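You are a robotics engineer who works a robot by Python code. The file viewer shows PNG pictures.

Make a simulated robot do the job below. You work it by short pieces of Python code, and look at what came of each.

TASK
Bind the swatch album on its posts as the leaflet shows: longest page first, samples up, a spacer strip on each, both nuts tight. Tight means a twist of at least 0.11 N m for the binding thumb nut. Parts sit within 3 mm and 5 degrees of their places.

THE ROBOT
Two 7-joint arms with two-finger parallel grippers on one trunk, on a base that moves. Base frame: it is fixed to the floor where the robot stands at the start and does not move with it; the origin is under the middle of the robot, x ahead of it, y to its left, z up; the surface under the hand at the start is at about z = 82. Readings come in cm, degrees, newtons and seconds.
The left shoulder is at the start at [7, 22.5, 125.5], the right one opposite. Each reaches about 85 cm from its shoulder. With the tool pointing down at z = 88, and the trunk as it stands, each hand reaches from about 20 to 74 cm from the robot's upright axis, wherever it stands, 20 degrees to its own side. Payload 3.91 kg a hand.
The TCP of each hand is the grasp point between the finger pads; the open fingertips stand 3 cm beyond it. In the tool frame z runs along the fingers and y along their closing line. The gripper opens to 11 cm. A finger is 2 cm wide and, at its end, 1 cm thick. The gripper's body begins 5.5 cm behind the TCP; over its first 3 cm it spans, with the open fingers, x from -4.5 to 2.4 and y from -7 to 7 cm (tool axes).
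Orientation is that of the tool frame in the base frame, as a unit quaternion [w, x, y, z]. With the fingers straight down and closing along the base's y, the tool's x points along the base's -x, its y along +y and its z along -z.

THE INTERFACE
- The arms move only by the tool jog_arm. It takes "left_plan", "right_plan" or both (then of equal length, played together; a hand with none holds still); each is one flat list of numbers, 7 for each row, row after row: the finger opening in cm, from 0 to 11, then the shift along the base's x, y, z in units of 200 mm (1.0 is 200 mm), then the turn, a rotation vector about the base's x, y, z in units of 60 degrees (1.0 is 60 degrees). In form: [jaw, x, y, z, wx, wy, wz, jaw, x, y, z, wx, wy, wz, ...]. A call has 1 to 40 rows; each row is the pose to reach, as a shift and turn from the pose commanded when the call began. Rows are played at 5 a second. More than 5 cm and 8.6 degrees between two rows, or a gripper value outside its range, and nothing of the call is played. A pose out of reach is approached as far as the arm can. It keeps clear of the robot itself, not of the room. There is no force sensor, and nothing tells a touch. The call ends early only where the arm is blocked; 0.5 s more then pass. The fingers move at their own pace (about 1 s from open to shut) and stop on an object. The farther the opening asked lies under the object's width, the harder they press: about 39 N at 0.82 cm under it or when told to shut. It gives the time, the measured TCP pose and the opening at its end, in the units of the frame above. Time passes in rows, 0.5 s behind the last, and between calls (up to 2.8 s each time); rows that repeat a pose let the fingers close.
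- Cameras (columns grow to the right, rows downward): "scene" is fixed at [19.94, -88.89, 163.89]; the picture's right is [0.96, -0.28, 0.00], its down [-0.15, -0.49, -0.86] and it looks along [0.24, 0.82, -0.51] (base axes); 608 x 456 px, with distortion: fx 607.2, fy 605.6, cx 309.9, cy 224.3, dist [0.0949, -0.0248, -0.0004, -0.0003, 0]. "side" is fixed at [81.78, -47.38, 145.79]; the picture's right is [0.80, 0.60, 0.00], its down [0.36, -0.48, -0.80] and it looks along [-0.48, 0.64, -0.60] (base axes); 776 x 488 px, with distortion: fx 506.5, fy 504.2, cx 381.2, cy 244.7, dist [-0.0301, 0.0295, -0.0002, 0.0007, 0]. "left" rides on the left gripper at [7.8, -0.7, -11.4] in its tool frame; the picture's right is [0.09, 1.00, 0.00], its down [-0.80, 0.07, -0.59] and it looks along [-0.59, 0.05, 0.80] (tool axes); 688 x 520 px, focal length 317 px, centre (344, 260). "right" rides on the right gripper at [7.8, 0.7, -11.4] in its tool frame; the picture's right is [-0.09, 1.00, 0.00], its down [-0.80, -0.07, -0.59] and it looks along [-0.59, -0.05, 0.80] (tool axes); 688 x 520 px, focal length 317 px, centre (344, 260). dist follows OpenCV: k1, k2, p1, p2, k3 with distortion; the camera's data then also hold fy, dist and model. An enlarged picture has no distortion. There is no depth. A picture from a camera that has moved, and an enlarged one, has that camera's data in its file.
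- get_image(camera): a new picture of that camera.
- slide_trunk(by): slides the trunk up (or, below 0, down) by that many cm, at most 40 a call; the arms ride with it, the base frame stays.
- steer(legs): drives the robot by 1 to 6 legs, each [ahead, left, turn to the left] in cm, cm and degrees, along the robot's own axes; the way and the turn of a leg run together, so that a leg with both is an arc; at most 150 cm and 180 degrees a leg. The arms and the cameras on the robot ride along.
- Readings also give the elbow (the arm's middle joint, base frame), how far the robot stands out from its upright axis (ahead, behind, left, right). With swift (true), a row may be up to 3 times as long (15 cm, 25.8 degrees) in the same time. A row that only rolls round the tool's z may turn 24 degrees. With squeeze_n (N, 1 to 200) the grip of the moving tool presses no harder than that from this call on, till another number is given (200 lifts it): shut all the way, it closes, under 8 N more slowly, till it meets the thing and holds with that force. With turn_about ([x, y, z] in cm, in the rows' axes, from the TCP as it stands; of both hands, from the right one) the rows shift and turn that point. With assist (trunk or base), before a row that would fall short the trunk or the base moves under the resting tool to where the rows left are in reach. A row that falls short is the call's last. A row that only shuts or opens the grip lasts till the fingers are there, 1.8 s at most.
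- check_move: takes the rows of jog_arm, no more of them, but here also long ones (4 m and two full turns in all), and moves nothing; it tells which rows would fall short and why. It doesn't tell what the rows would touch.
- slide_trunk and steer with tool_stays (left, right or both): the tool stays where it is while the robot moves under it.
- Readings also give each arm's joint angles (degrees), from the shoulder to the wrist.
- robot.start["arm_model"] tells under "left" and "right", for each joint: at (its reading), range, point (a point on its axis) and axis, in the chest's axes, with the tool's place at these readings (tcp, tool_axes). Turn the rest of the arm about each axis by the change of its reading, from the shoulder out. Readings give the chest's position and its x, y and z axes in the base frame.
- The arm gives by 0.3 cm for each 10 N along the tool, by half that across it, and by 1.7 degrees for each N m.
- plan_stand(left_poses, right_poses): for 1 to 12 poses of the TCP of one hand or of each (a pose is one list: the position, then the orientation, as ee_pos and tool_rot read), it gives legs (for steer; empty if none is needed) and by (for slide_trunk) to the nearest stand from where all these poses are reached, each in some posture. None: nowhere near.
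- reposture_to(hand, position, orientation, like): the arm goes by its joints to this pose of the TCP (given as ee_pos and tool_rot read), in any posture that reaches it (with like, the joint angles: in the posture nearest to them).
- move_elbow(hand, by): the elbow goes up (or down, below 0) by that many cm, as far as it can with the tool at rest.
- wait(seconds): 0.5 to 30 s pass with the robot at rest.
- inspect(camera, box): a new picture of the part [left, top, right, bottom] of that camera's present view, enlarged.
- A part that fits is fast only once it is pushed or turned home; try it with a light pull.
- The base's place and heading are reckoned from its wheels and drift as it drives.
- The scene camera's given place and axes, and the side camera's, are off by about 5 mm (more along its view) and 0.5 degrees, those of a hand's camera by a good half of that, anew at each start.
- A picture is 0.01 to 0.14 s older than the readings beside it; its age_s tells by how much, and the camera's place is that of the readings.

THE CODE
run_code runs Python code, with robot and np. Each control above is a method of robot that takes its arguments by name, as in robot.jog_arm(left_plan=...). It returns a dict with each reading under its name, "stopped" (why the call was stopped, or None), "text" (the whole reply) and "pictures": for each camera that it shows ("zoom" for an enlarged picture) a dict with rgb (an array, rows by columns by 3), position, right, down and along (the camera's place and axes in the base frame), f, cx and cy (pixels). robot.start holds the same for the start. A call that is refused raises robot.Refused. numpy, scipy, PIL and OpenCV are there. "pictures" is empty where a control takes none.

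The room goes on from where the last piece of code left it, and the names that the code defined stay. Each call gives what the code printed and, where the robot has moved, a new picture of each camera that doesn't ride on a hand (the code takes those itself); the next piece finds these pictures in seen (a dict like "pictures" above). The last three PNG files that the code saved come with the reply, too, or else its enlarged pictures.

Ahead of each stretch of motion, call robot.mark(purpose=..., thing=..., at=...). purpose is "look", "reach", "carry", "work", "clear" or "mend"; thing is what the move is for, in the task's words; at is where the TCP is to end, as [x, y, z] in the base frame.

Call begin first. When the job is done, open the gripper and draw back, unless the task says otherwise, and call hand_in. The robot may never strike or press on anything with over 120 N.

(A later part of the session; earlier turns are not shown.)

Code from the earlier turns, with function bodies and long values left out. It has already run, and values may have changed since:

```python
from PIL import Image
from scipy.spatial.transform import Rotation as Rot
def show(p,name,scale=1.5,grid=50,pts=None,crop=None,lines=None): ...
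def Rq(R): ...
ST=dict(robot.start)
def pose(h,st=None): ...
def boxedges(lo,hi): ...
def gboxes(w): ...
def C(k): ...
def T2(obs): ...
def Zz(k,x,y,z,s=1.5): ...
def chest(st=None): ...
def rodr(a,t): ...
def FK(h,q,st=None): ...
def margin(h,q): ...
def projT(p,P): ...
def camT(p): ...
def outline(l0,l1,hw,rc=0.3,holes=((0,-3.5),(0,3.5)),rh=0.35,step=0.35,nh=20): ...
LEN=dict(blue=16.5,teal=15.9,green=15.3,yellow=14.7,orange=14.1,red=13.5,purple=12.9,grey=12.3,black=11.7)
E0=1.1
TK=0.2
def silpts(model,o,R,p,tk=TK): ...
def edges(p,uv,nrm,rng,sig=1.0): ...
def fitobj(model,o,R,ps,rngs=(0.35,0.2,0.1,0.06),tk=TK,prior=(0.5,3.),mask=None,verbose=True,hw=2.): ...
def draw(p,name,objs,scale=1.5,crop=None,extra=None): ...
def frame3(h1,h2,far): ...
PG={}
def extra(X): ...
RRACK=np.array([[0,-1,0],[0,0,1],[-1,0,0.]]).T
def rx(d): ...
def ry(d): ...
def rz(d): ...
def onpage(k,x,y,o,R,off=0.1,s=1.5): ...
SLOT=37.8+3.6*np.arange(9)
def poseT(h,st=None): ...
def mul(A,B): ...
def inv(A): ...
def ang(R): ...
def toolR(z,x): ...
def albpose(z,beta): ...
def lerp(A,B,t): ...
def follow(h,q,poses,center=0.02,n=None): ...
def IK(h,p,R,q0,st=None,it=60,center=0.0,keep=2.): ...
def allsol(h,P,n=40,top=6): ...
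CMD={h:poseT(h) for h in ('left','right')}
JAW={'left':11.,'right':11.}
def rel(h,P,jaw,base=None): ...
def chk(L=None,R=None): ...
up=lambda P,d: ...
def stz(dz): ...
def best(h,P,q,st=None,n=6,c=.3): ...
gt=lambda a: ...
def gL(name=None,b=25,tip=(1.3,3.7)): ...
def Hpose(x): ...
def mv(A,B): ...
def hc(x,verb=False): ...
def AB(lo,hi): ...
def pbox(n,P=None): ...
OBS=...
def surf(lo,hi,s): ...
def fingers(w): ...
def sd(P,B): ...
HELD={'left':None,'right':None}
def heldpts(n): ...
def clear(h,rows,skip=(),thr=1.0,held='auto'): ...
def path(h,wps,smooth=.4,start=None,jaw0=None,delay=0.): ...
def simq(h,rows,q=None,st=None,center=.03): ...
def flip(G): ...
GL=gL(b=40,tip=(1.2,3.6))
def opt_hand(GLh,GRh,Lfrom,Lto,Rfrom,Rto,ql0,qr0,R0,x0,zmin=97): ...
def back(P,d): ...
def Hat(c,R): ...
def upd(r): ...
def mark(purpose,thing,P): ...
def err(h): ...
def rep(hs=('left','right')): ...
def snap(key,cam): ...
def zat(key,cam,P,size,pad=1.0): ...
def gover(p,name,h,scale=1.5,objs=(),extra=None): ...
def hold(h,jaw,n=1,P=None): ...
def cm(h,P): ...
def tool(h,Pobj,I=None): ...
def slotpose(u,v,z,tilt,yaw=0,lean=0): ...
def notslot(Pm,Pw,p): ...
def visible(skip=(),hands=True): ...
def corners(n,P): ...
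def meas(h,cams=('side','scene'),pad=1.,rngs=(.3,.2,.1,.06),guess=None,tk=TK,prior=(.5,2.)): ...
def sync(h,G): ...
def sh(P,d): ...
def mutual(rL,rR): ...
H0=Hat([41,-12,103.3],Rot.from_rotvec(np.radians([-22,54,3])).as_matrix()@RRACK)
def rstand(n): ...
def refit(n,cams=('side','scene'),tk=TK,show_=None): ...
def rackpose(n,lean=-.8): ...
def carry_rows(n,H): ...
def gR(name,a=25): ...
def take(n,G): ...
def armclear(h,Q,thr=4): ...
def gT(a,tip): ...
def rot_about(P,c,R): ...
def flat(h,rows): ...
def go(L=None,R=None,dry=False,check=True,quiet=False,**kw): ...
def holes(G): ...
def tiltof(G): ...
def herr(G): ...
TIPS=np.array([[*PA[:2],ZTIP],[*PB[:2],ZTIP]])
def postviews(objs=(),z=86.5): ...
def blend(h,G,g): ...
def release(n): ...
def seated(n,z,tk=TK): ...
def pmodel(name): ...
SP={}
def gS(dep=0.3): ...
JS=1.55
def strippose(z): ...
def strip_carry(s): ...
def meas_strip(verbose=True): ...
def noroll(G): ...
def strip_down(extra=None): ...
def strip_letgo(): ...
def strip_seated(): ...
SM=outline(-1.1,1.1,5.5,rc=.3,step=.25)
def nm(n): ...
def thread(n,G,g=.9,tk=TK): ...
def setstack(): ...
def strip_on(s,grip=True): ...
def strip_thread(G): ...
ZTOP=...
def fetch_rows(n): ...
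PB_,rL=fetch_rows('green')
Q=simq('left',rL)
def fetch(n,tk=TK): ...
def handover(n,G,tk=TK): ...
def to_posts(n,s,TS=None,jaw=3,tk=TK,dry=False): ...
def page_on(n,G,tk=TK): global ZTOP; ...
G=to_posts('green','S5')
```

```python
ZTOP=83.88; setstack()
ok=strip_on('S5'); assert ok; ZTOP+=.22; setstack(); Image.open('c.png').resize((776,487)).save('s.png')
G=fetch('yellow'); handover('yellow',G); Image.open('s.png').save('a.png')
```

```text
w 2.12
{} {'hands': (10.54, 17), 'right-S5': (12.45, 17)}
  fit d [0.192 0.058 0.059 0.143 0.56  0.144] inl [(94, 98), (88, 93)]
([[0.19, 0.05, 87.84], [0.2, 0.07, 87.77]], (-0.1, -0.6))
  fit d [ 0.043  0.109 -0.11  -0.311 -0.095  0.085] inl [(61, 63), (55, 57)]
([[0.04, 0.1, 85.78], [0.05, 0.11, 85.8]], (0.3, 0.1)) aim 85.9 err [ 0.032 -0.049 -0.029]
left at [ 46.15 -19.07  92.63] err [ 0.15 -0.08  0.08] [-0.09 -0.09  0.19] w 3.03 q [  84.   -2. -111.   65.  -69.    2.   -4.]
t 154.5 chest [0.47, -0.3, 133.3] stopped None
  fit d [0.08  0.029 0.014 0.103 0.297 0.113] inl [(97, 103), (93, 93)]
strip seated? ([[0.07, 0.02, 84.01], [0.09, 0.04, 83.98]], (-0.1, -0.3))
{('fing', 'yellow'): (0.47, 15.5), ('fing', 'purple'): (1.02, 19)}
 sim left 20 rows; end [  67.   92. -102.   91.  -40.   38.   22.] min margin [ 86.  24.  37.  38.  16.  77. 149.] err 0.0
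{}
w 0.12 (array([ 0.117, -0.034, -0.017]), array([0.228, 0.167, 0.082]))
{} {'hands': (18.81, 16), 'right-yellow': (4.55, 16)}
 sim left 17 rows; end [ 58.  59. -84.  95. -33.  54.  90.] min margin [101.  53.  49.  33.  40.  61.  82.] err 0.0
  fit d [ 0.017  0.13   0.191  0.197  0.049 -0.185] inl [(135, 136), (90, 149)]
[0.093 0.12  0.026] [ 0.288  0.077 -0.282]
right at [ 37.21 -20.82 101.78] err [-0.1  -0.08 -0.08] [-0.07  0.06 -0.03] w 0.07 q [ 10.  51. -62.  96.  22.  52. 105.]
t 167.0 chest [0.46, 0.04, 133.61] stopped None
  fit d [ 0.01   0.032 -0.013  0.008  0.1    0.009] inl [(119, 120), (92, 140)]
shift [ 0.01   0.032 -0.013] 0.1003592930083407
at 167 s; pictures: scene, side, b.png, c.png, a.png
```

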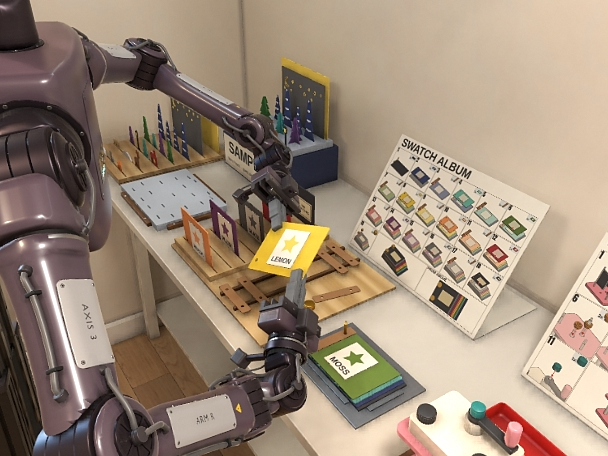

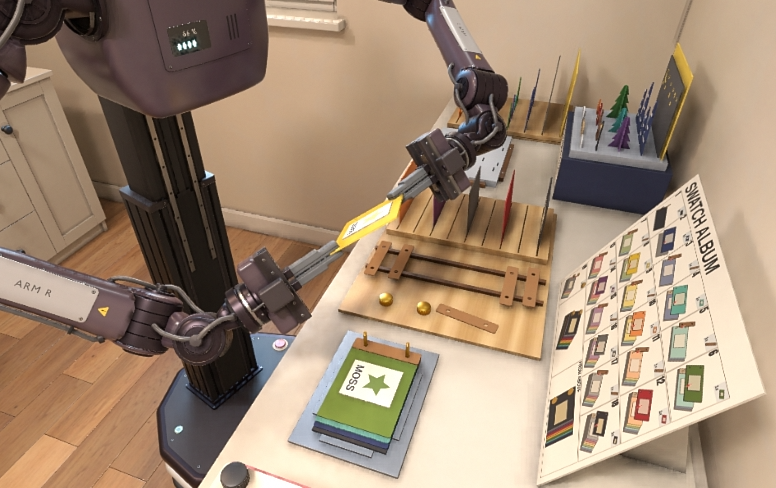

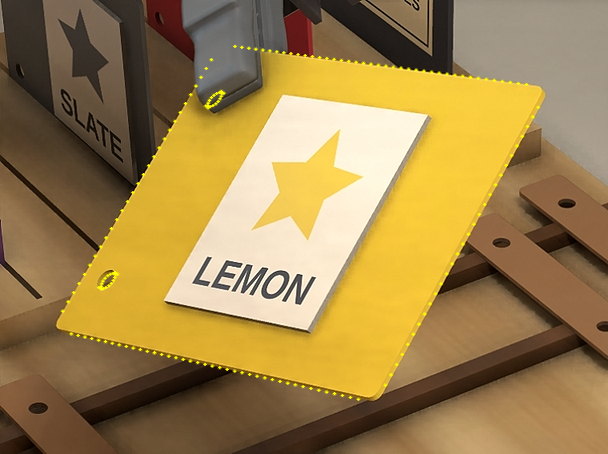

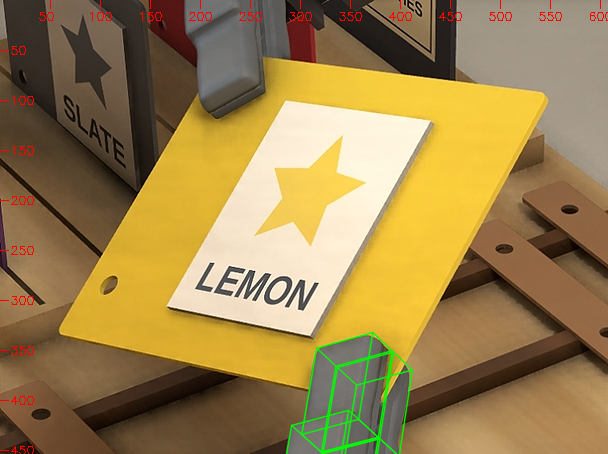

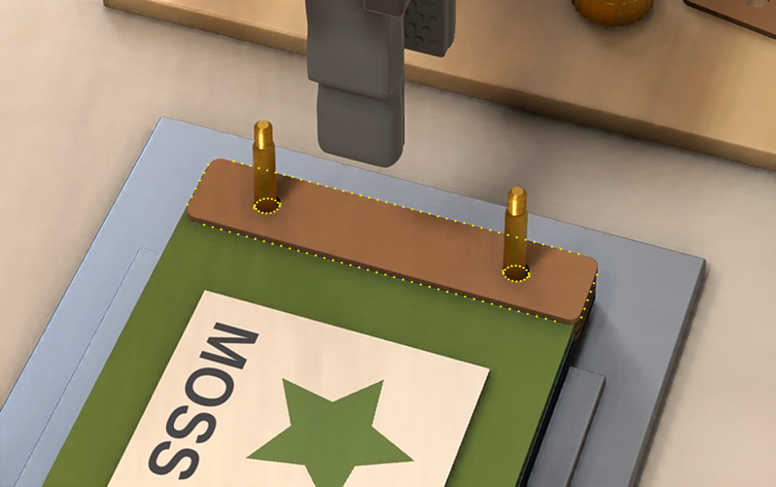

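```python
G=to_posts('yellow','S6',jaw=2.9); print(page_on('yellow',G)); show(zat('z','left',corners('S6',SP['S6']),10),'c.png',1)
```

```text
{} {} {'hands': (12.98, 0), 'left-yellow': (0.74, 1)}
 sim left 19 rows; end [  81.   20. -124.   52.  -55.   14.   57.] min margin [80. 43. 22. 49. 27. 57. 80.] err 0.0
{}
  fit d [-0.044  0.012 -0.065  0.268  0.297  0.051] inl [(119, 168), (150, 168)]
([[-0.03, 0.0, 87.91], [-0.02, 0.04, 87.91]], (9.7, -0.0))
  fit d [ 0.04   0.029  0.051  0.089  0.322 -0.187] inl [(103, 139), (142, 142)]
([[-0.02, -0.02, 86.07], [-0.01, -0.03, 86.06]], (9.7, -0.1)) aim 86.1
{}
  fit d [ 0.064  0.125  0.074 -0.095  0.155 -0.14 ] inl [(105, 138), (139, 142)]
([[-0.01, -0.03, 85.49], [-0.0, -0.02, 85.49]], (13.1, -0.0)) aim 85.4428869717486
right at [ 35.07 -33.96  89.66] err [-0.18 -0.17  0.07] [0.06 0.02 0.07] w 2.18 q [ -4.  58. -53.  91.  25.  31. 123.]
t 177.0 chest [0.51, -0.14, 133.43] stopped None
  fit d [-0.051 -0.012  0.024  0.399  0.211  0.439] inl [(102, 148), (136, 138)]
yellow seated? ([[-0.06, -0.04, 84.24], [-0.05, 0.02, 84.21]], (-0.4, -0.2))
True
at 177 s; pictures: scene, side, a.png, b.png, c.png
```

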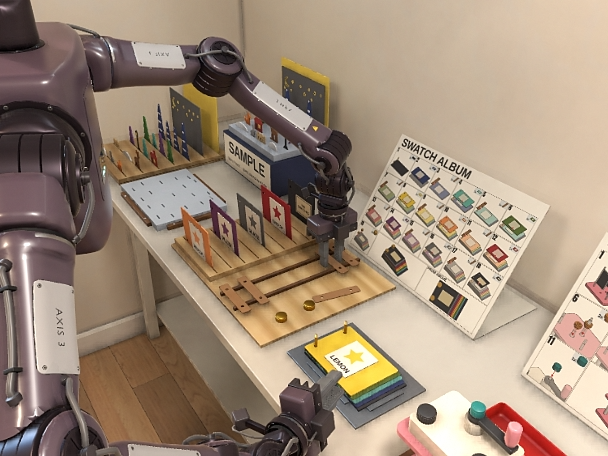

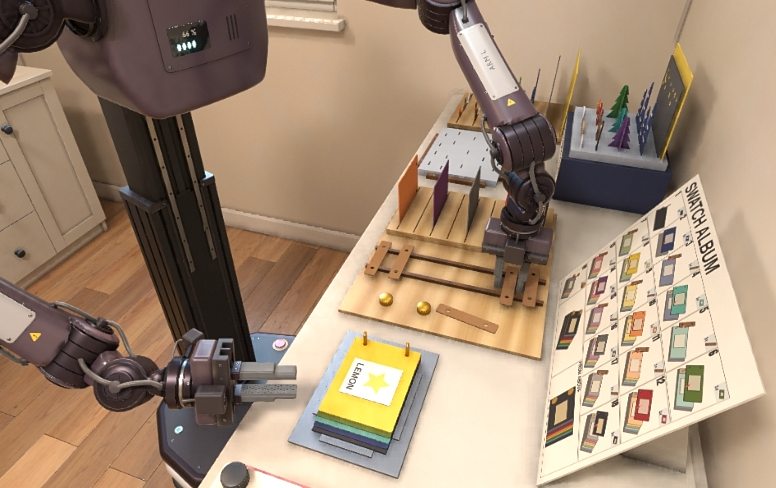

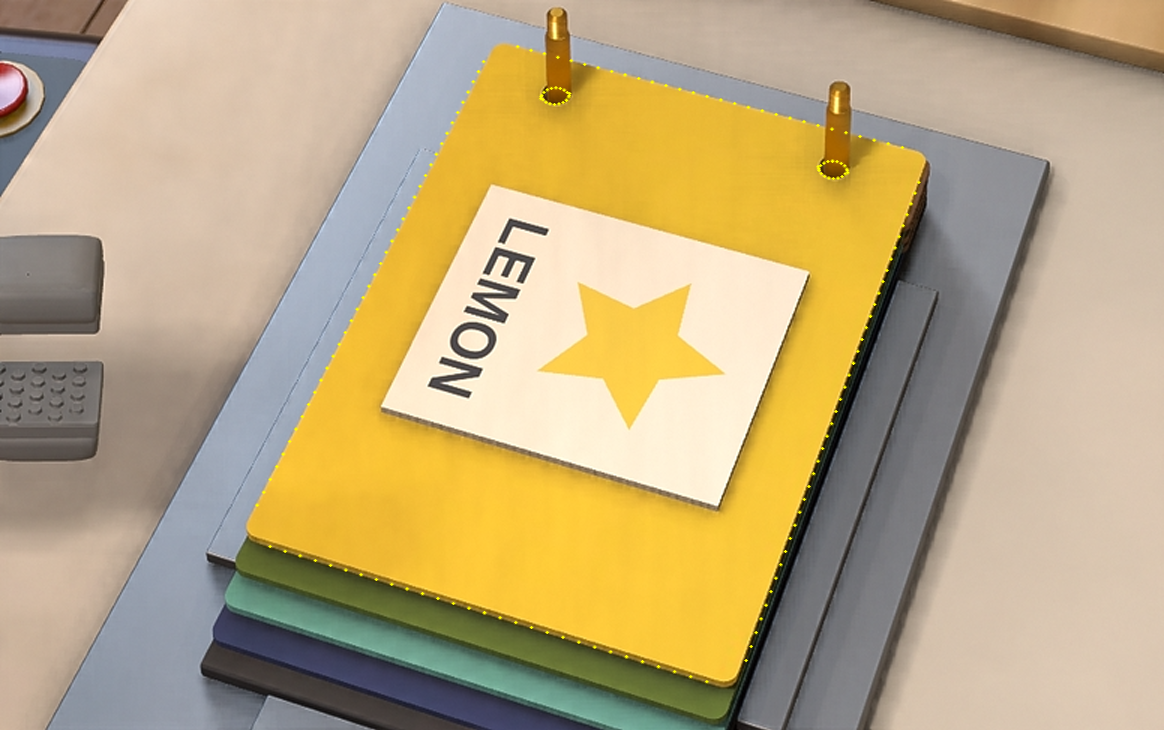

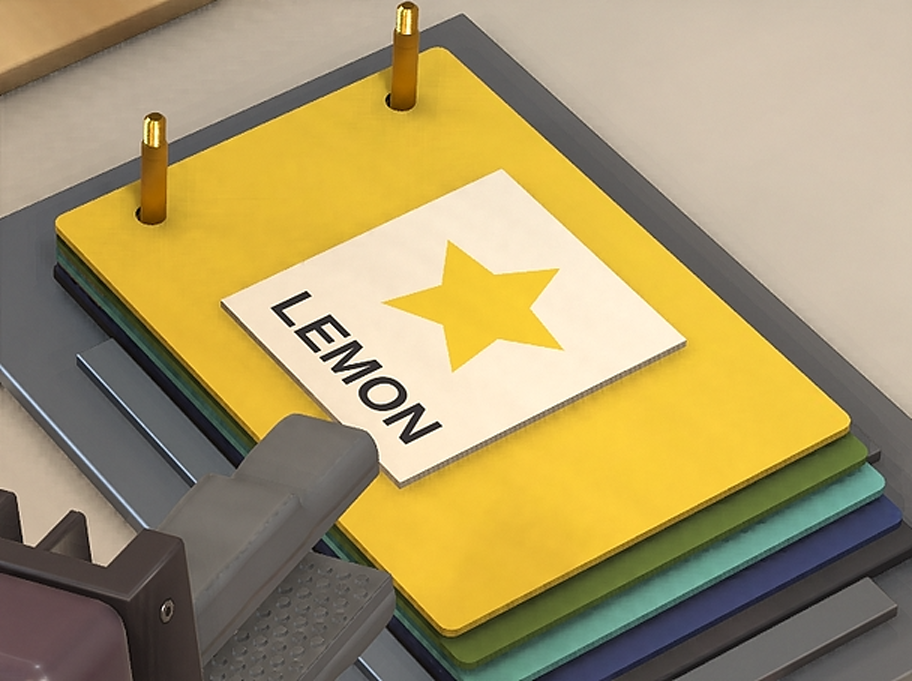

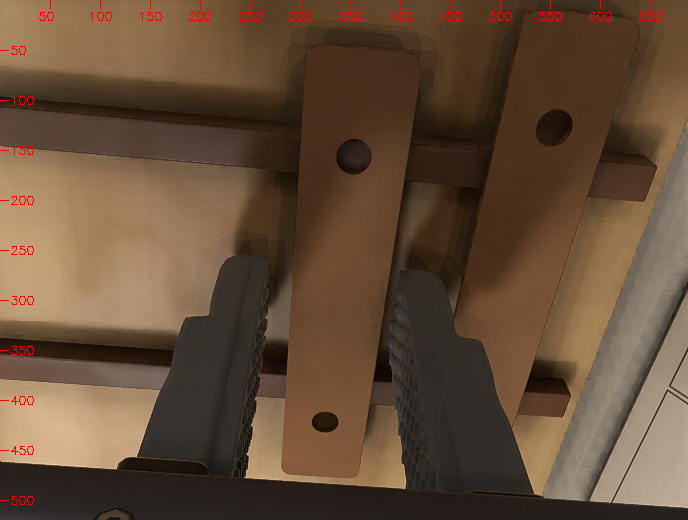

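```python
ok=strip_on('S6'); assert ok; ZTOP+=.22; setstack()
PB_,rL=fetch_rows('orange'); print(clear('left',rL,thr=1.5)); Q=simq('left',rL); print(Q[::3].round(0),armclear('left',Q))
sv=CMD['left'],HELD['left']; CMD['left']=rL[-1][0]; HELD['left']=('orange',mul(inv(CMD['left']),PB_)); r2=carry_rows('orange',H0); print(clear('left',r2[3:],thr=1.5)); CMD['left'],HELD['left']=sv
Q2=simq('left',r2,Q[-1]); print(Q2[::3].round(0)); go(L=rL+r2,dry=True)
```

```text
w 2.1
{} {'hands': (10.16, 17), 'right-S6': (11.89, 17)}
  fit d [ 0.19   0.149 -0.131  0.099  0.222  0.244] inl [(93, 97), (87, 93)]
([[0.18, 0.13, 87.63], [0.2, 0.16, 87.6]], (-0.1, -0.2))
  fit d [ 0.084  0.074  0.11  -0.385  0.308  0.293] inl [(64, 69), (54, 57)]
([[0.08, 0.06, 86.03], [0.09, 0.09, 85.99]], (0.4, -0.3)) aim 85.9 err [0.005 0.085 0.119]
left at [ 45.9  -19.3   92.97] err [-0.12 -0.23  0.  ] [ 0.12  0.17 -0.18] w 3.01 q [  91.   -5. -122.   68.  -60.   13.    3.]
t 187.3 chest [0.48, -0.31, 133.42] stopped None
  fit d [ 0.084  0.054 -0.016 -0.211  0.268 -0.237] inl [(94, 102), (89, 90)]
strip seated? ([[0.08, 0.07, 84.4], [0.09, 0.04, 84.37]], (0.2, -0.3))
{('fing', 'orange'): (0.47, 16)}
 sim left 20 rows; end [  82.  109. -121.  109.  -41.   30.   16.] min margin [ 78.  21.  25.  23.  25.  85. 145.] err 0.0
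[[  91.   -2. -122.   70.  -59.   12.    4.]
 [  92.   23. -115.   92.  -57.    6.   16.]
 [  91.   52. -113.  110.  -53.    6.   25.]
 [  90.   80. -112.  119.  -51.   12.   26.]
 [  87.  105. -113.  120.  -51.   21.   20.]
 [  84.  113. -116.  113.  -48.   29.   17.]
 [  82.  110. -121.  109.  -42.   30.   16.]] {}
{}
 sim left 17 rows; end [  72.   60. -105.   96.  -15.   56.  100.] min margin [83. 34. 27. 14. 38. 59. 72.] err 0.0
[[  81.  109. -120.  109.  -42.   30.   16.]
 [  81.  113. -114.  115.  -46.   28.   19.]
 [  85.  110. -113.  128.  -43.   22.   34.]
 [  87.   94. -114.  125.  -37.   27.   55.]
 [  83.   74. -113.  111.  -26.   43.   78.]
 [  73.   61. -106.   98.  -16.   55.   98.]]
dry 37 rows
at 187 s; pictures: scene, side, c.png
```

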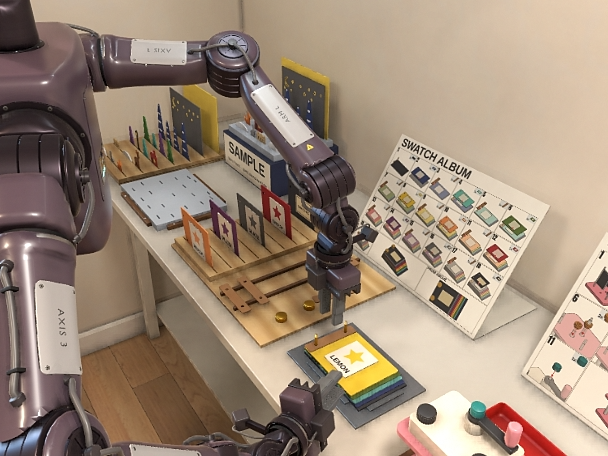

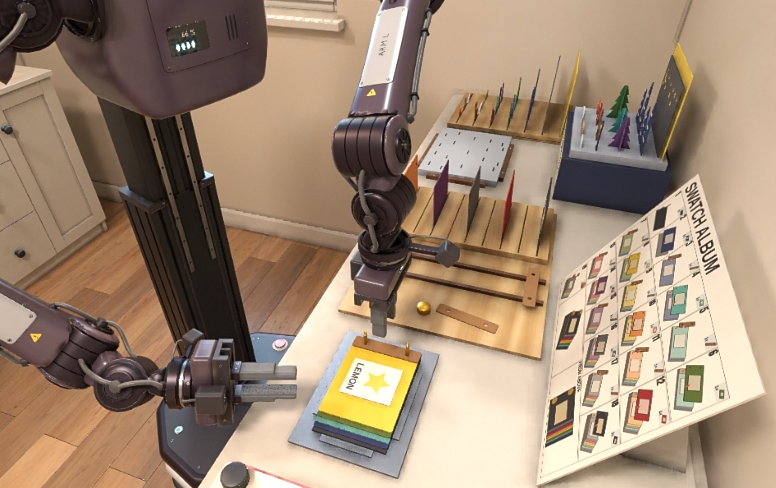

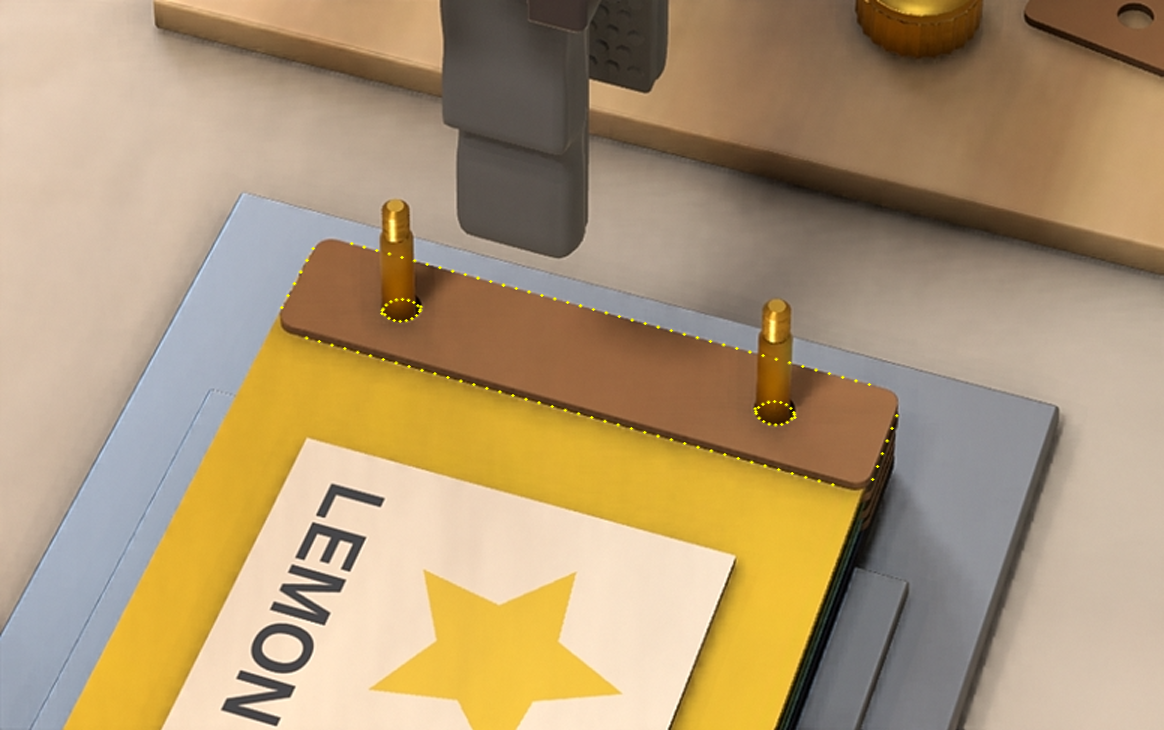

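```python
ZTOP=84.5; setstack()
G=fetch('orange'); handover('orange',G)
G=to_posts('orange','S7'); print(page_on('orange',G)); show(zat('z','left',corners('S7',SP['S7']),10),'c.png',1); rep()
```

```text
{('fing', 'orange'): (0.47, 16)}
 sim left 20 rows; end [  82.  109. -121.  109.  -41.   30.   16.] min margin [ 78.  21.  25.  23.  25.  85. 145.] err 0.0
{}
w 0.14 (array([-0.074,  0.055,  0.023]), array([0.047, 0.167, 0.008]))
{} {'hands': (18.43, 16), 'right-orange': (4.55, 16)}
 sim left 17 rows; end [  74.   59. -107.   96.  -13.   56.  101.] min margin [78. 34. 24. 15. 35. 59. 71.] err 0.0
  fit d [-0.043 -0.129  0.096  0.345  0.043 -0.371] inl [(132, 133), (85, 145)]
[-0.103 -0.034  0.15 ] [ 0.253  0.212 -0.283]
right at [ 36.95 -20.29 101.82] err [-0.04  0.05 -0.  ] [ 0.1  -0.18  0.21] w 0.08 q [ 10.  51. -62.  96.  22.  52. 104.]
t 199.4 chest [0.45, 0.03, 133.69] stopped None
  fit d [-0.006  0.028 -0.008  0.015  0.083 -0.032] inl [(111, 116), (102, 136)]
shift [-0.006  0.028 -0.008] 0.09022143308364733
{} {} {'hands': (12.74, 0), 'left-orange': (0.83, 0)}
 sim left 19 rows; end [  81.   12. -139.   38.  -46.   31.   61.] min margin [72. 35.  4. 36. 38. 54. 69.] err 0.0
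{}
  fit d [-0.063  0.079 -0.051  0.317  0.326  0.203] inl [(122, 164), (161, 164)]
([[-0.13, -0.04, 88.01], [-0.12, -0.02, 87.95]], (9.7, -0.5))
  fit d [ 0.017 -0.017 -0.105  0.02  -0.274  0.063] inl [(100, 136), (132, 132)]
([[0.01, -0.02, 85.84], [0.02, -0.0, 85.86]], (10.2, 0.2)) aim 86.1
{('body', 'table'): (0.62, 0), ('held', 'stack'): (0.73, 3)}
  fit d [0.023 0.073 0.128 0.126 0.051 0.025] inl [(104, 134), (127, 127)]
([[0.05, 0.02, 85.65], [0.06, 0.03, 85.68]], (12.6, 0.3)) aim 85.57785760435493
right at [ 35.3  -33.24  89.38] err [-0.06 -0.03 -0.12] [ 0.35 -0.18  0.02] w 2.17 q [ -2.  57. -55.  90.  27.  31. 124.]
t 210.7 chest [0.5, -0.12, 133.63] stopped None
  fit d [-0.007  0.037 -0.05  -0.162 -0.118 -0.429] inl [(117, 142), (83, 129)]
orange seated? ([[-0.01, 0.06, 84.54], [-0.0, 0.01, 84.56]], (0.2, 0.1))
True
left at [66.27  4.49 86.29] err [-0.12  0.07 -0.03] [0.   0.   0.02] w 3.02 q [  78.   14. -126.   36.  -56.   22.   51.]
right at [ 35.3  -33.24  89.38] err [-0.06 -0.03 -0.12] [ 0.35 -0.18  0.02] w 2.17 q [ -2.  57. -55.  90.  27.  31. 124.]
t 210.7 chest [0.5, -0.12, 133.63] stopped None
at 211 s; pictures: scene, side, a.png, b.png, c.png
```

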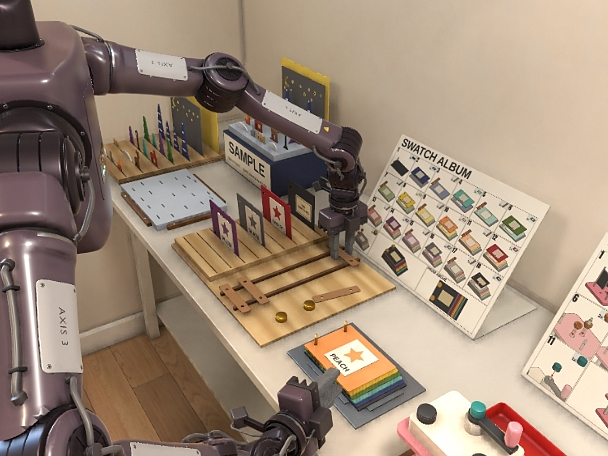

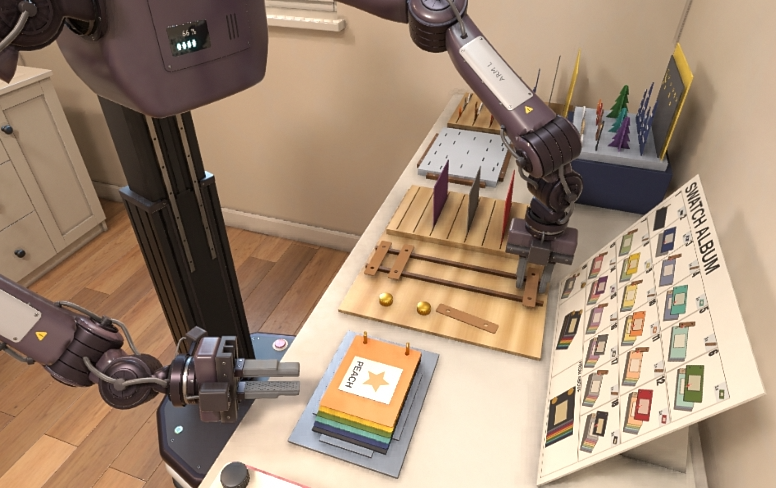

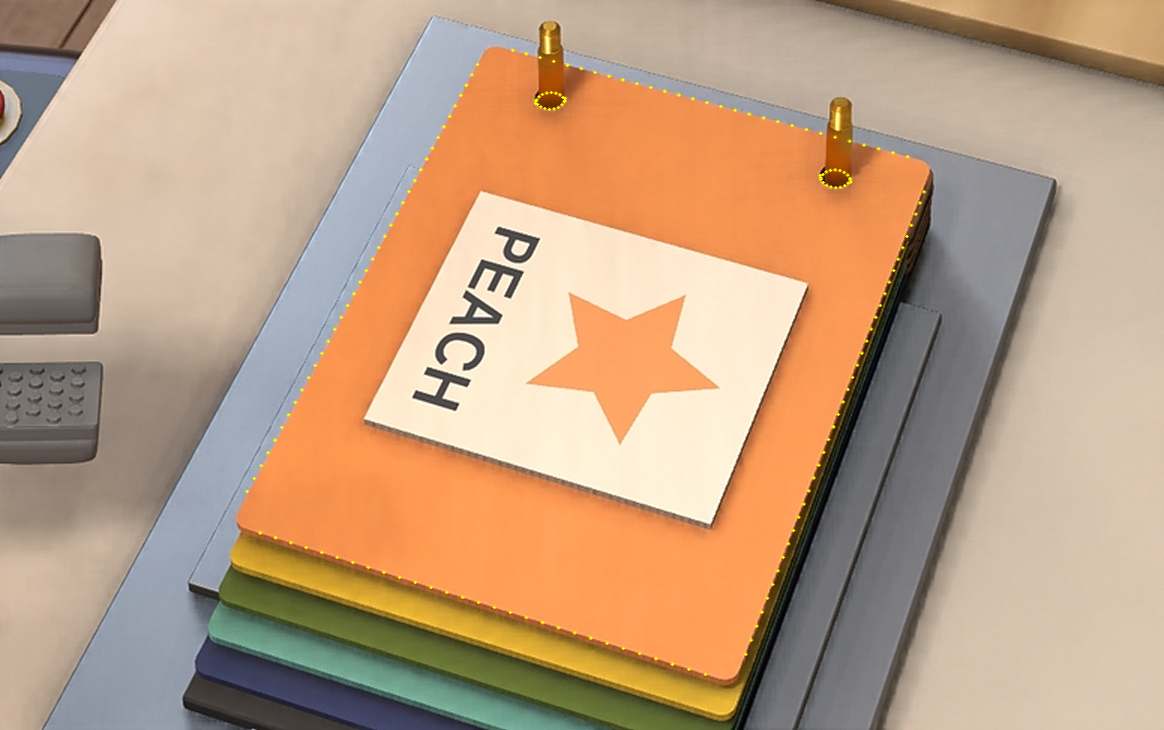

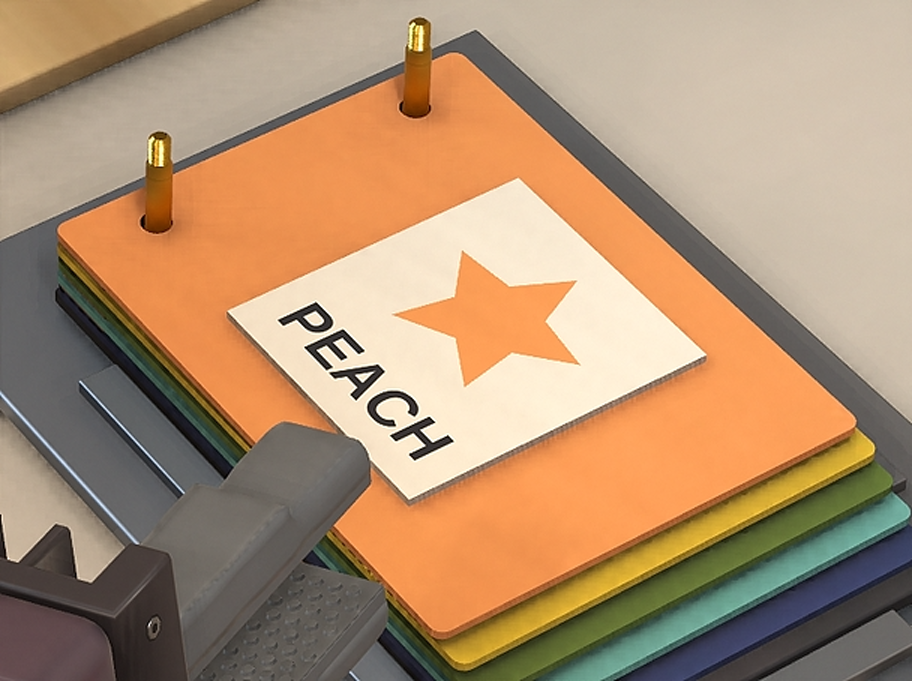

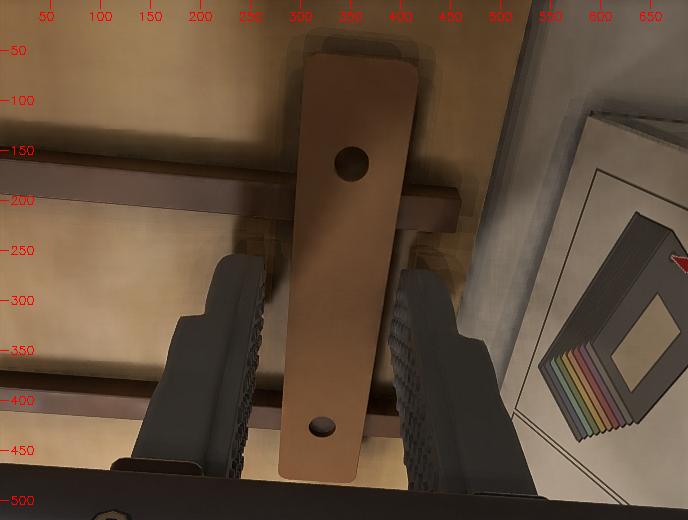

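```python
ZTOP=84.66; setstack()
ok=strip_on('S7'); assert ok; ZTOP+=.2; setstack(); Image.open('c.png').resize((776,487)).save('s.png')
G=fetch('red'); handover('red',G); Image.open('s.png').save('a.png')
o,R=SP['S8']; SP['S8']=(o,rz(-100.75))
ps=[zat('m'+c,c,corners('S',SP['S8']),8,1.) for c in ('side','scene')]
S8=fitobj(SM,*SP['S8'],ps,rngs=(.15,.1,.06),prior=(.3,.5)); print(S8); draw(ps[0],'b.png',[(SM,*S8)])
```

```text
w 2.1
{} {'hands': (9.78, 17), 'right-S7': (11.3, 17)}
  fit d [-0.166  0.327  0.013  0.639  0.313 -0.307] inl [(93, 97), (89, 93)]
([[-0.17, 0.35, 87.78], [-0.16, 0.31, 87.74]], (-0.6, -0.3))
  fit d [ 0.079 -0.087  0.07  -0.025 -0.402  0.046] inl [(67, 73), (68, 69)]
([[0.07, -0.09, 85.95], [0.08, -0.08, 85.99]], (0.0, 0.4)) aim 85.9 err [-0.047  0.062  0.06 ]
left at [ 46.29 -19.39  93.46] err [-0.03 -0.17  0.13] [ 0.08  0.03 -0.06] w 3.02 q [  90.   -4. -120.   67.  -62.   11.    2.]
t 221.6 chest [0.52, -0.13, 133.47] stopped None
  fit d [ 0.094  0.009  0.014 -0.233  0.243  0.141] inl [(99, 106), (97, 97)]
strip seated? ([[0.09, 0.0, 84.79], [0.1, 0.02, 84.76]], (0.2, -0.2))
{('fing', 'red'): (0.47, 15.5)}
 sim left 20 rows; end [  75.   72. -106.   66.  -46.   46.   20.] min margin [ 80.  21.  28.  51.  22.  69. 151.] err 0.0
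{}
w 0.12 (array([0.179, 0.051, 0.013]), array([ 0.007,  0.405, -0.078]))
{} {'hands': (18.04, 16), 'right-red': (4.55, 16)}
 sim left 17 rows; end [ 58.  59. -84.  95. -33.  54.  90.] min margin [89. 72. 39. 49. 34. 61. 82.] err 0.0
  fit d [ 0.022  0.03   0.161  0.235  0.034 -0.396] inl [(128, 129), (81, 140)]
[-0.116 -0.188  0.221] [ 0.324  0.259 -0.496]
right at [ 36.83 -19.7  101.61] err [ 0.03  0.22 -0.09] [-0.02 -0.18 -0.2 ] w 0.07 q [ 11.  51. -65.  96.  25.  51. 105.]
t 233.7 chest [0.56, -0.04, 133.61] stopped None
  fit d [ 0.054  0.076 -0.084  0.076 -0.006  0.051] inl [(109, 111), (101, 132)]
shift [ 0.054  0.076 -0.084] 0.09164120620868735
  fit d [ 0.036 -0.034 -0.005  0.258  0.148 -0.047] inl [(129, 134), (126, 134)]
(array([56.766, -6.625, 82.895]), array([[-0.187,  0.982,  0.003],
       [-0.982, -0.187, -0.005],
       [-0.004, -0.003,  1.   ]]))
at 234 s; pictures: scene, side, c.png, a.png, b.png
```

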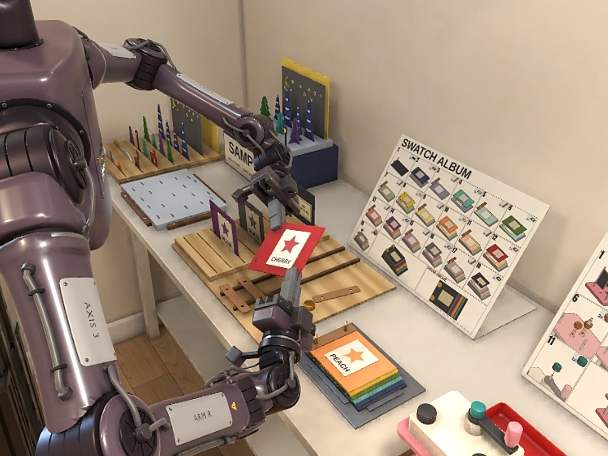

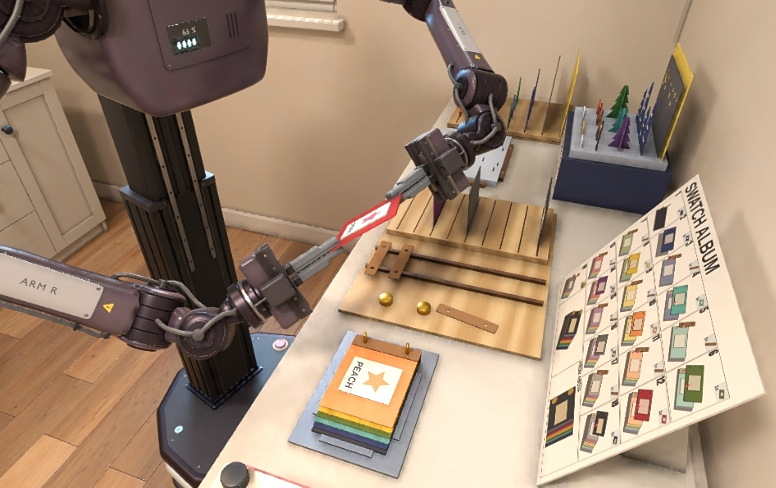

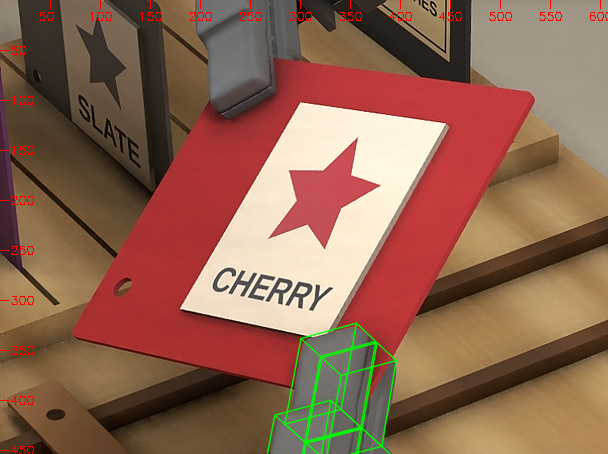

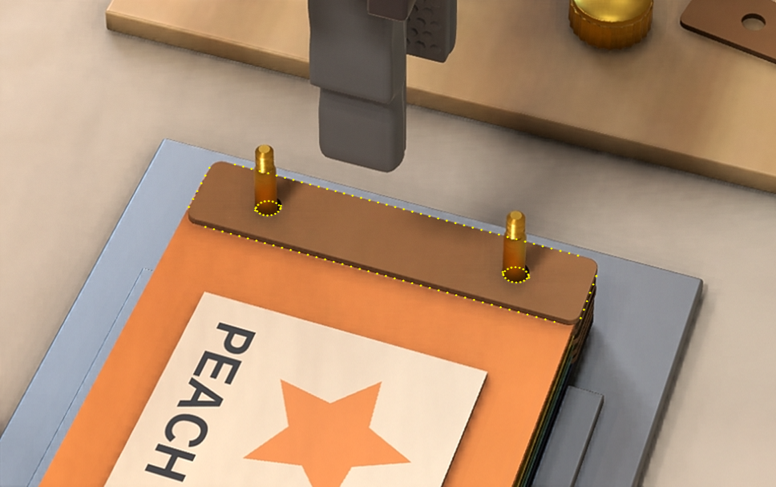

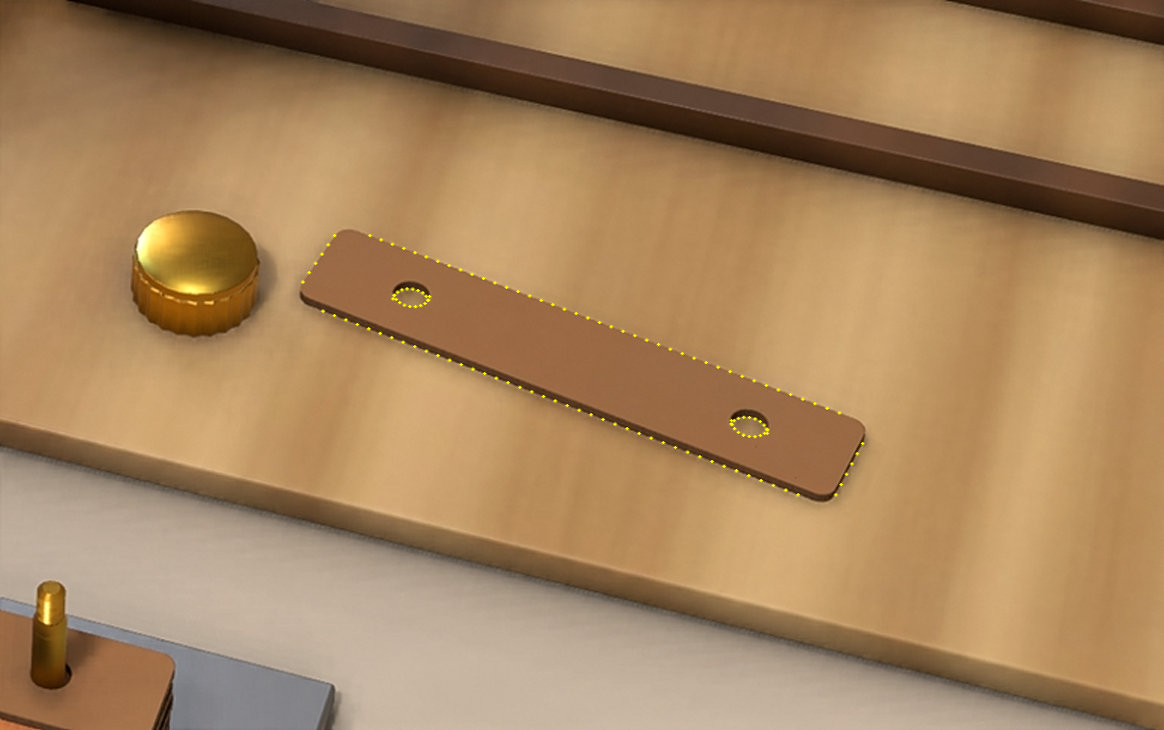

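```python
SP['S8']=(S8[0],rz(-100.8))
TS8=cm('left',mul(SP['S8'],gS(0.0)))
G=to_posts('red','S8',TS=up(TS8,.5),jaw=3.1); print(page_on('red',G)); show(zat('z','left',corners('S8',SP['S8']),10),'c.png',1); rep()
```

```text
{} {} {'hands': (12.46, 0), 'left-red': (0.87, 0)}
 sim left 27 rows; end [  88.    6. -139.   61.  -44.   20.  -19.] min margin [71. 28.  3. 49. 39. 44. 80.] err 0.0
{}
  fit d [-0.225 -0.081  0.161  0.264  0.468  0.356] inl [(117, 159), (155, 160)]
([[-0.16, -0.07, 88.13], [-0.15, -0.05, 88.1]], (9.5, -0.2))
  fit d [0.047 0.154 0.016 0.128 0.23  0.143] inl [(97, 134), (132, 135)]
([[-0.03, -0.03, 86.19], [-0.02, -0.03, 86.2]], (9.5, 0.0)) aim 86.1
{('body', 'table'): (0.62, 0), ('held', 'stack'): (0.51, 3)}
  fit d [ 0.046  0.175 -0.208 -0.36  -0.169 -0.051] inl [(129, 132), (105, 129)]
([[-0.04, -0.02, 85.55], [-0.03, -0.03, 85.56]], (13.1, 0.1)) aim 85.71282823696124
right at [ 35.26 -32.62  89.52] err [-0.14 -0.03  0.03] [ 0.34  0.18 -0.19] w 2.15 q [ -1.  57. -58.  91.  28.  29. 123.]
t 246.5 chest [0.51, -0.24, 133.6] stopped None
  fit d [-0.033 -0.061  0.018  0.402  0.266  0.157] inl [(110, 146), (131, 132)]
red seated? ([[-0.04, -0.07, 84.99], [-0.03, -0.05, 84.96]], (-0.4, -0.3))
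True
left at [56.81 -6.72 86.36] err [ 0.14 -0.09  0.06] [ 0.06  0.22 -0.12] w 3.15 q [  83.   10. -126.   58.  -54.   12.  -29.]
right at [ 35.26 -32.62  89.52] err [-0.14 -0.03  0.03] [ 0.34  0.18 -0.19] w 2.15 q [ -1.  57. -58.  91.  28.  29. 123.]
t 246.5 chest [0.51, -0.24, 133.6] stopped None
at 247 s; pictures: scene, side, a.png, b.png, c.png
```

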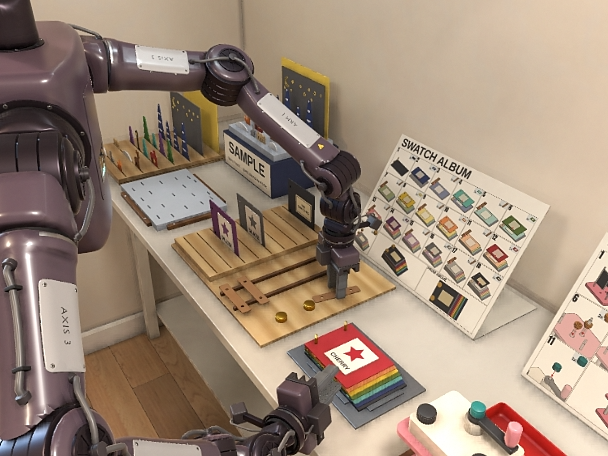

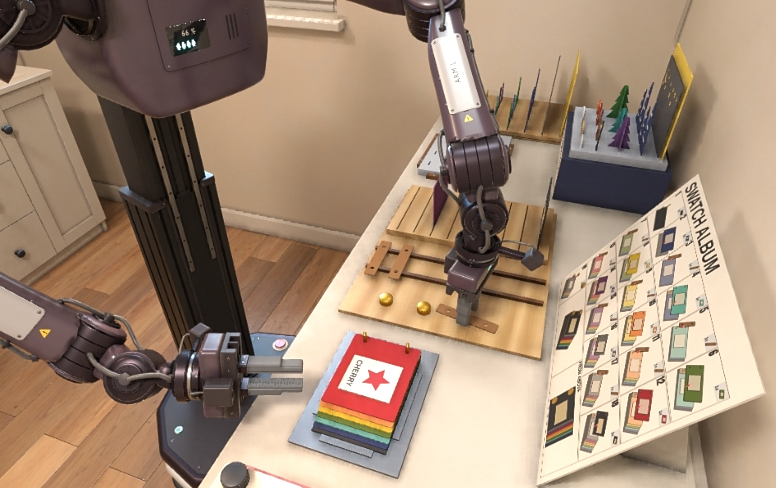

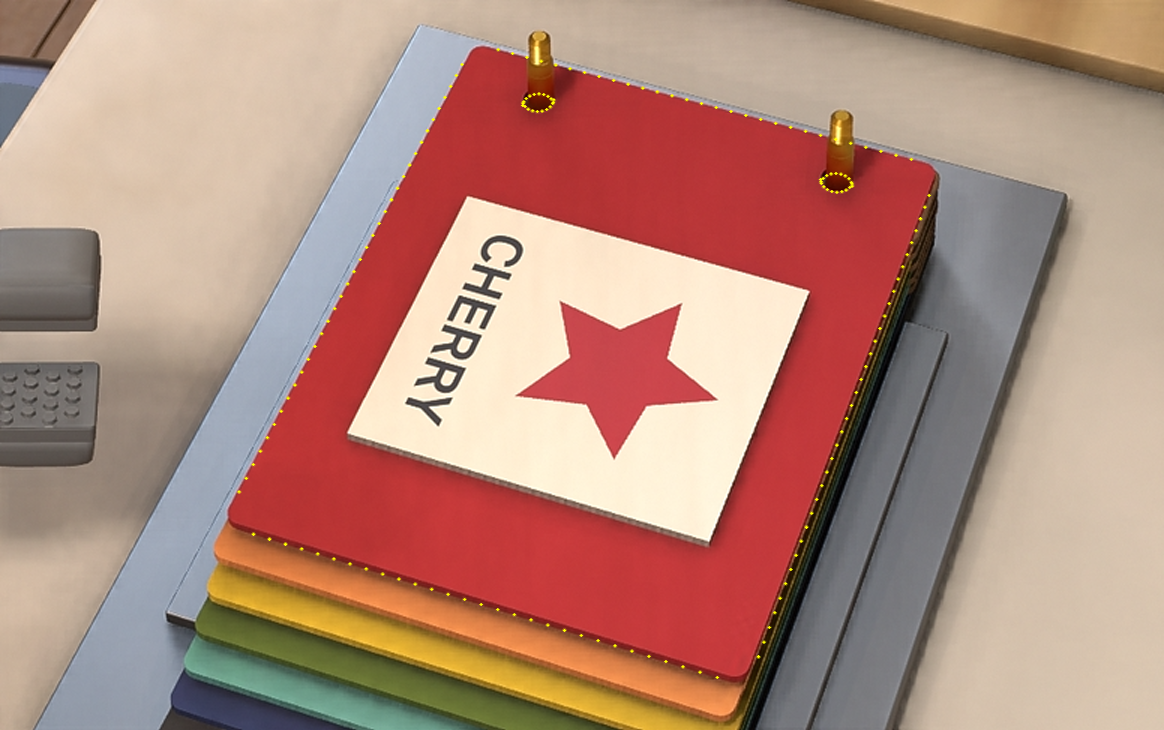

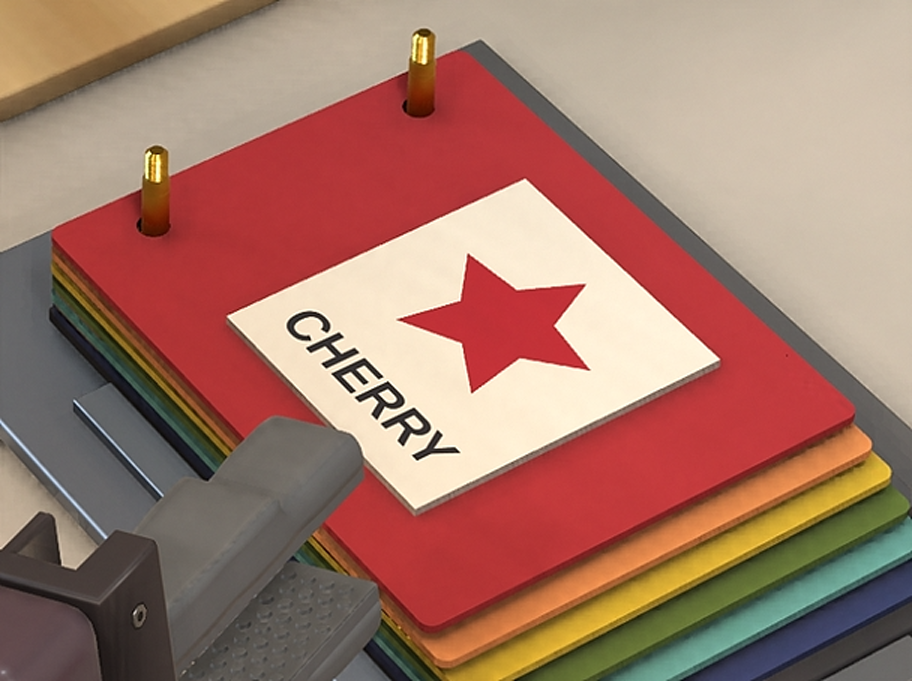

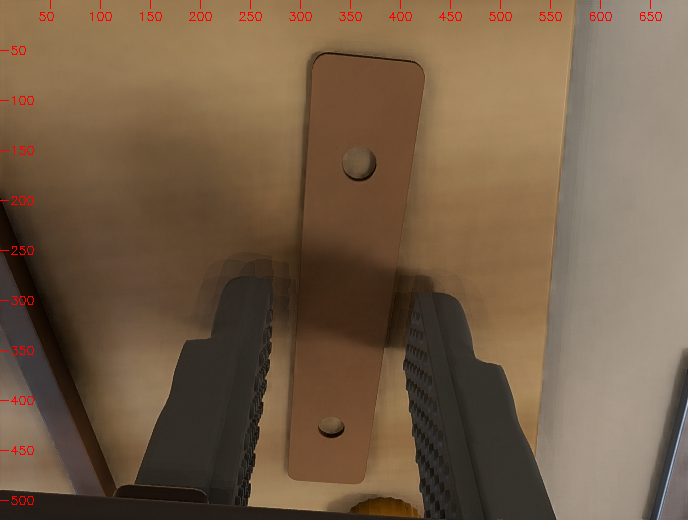

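```python
ZTOP=85.06; setstack()
T=up(TS8,-.12); rL=path('left',[(T,3.1,2)],smooth=.2)
mark('reach','spacer strip',T); go(L=rL+hold('left',JS,1,T))
HELD['left']=('S8',mul(inv(TS8),SP['S8'])); c0=CMD['left']
rL=path('left',[(up(c0,4.5),JS,8),(tool('left',sh(strippose(90),[.5,.7,0])),JS,14),(tool('left',strippose(87.75)),JS,6)],smooth=.5)
print(clear('left',rL[2:],thr=1.5)); assert 1.9<ST['left_width']<2.3
mark('carry','spacer strip',rL[-1][0]); go(L=rL)
G,ps=meas_strip(); print(herr(G)); postviews([(SM,*G)],87.3)
```

```text
left at [56.58 -6.49 85.85] err [-0.09  0.14  0.17] [ 0.14  0.08 -0.  ] w 2.1 q [  82.    9. -126.   57.  -54.   12.  -29.]
t 248.2 chest [0.5, -0.24, 133.6] stopped None
{('held', 'nut2'): (1.34, 0), ('held', 'postA'): (0.54, 11), ('held', 'postB'): (0.54, 11)}
left at [ 46.14 -19.04  90.7 ] err [0.05 0.03 0.05] [ 0.05  0.34 -0.27] w 2.1 q [  83.   -3. -115.   62.  -65.    5.   -4.]
t 251.5 chest [0.49, -0.26, 133.62] stopped None
  fit d [-0.076  0.136  0.099  0.08   0.455 -0.181] inl [(93, 98), (89, 91)]
([[-0.08, 0.15, 87.88], [-0.07, 0.12, 87.82]], (-0.1, -0.5))
at 252 s; pictures: scene, side, a.png, b.png
```

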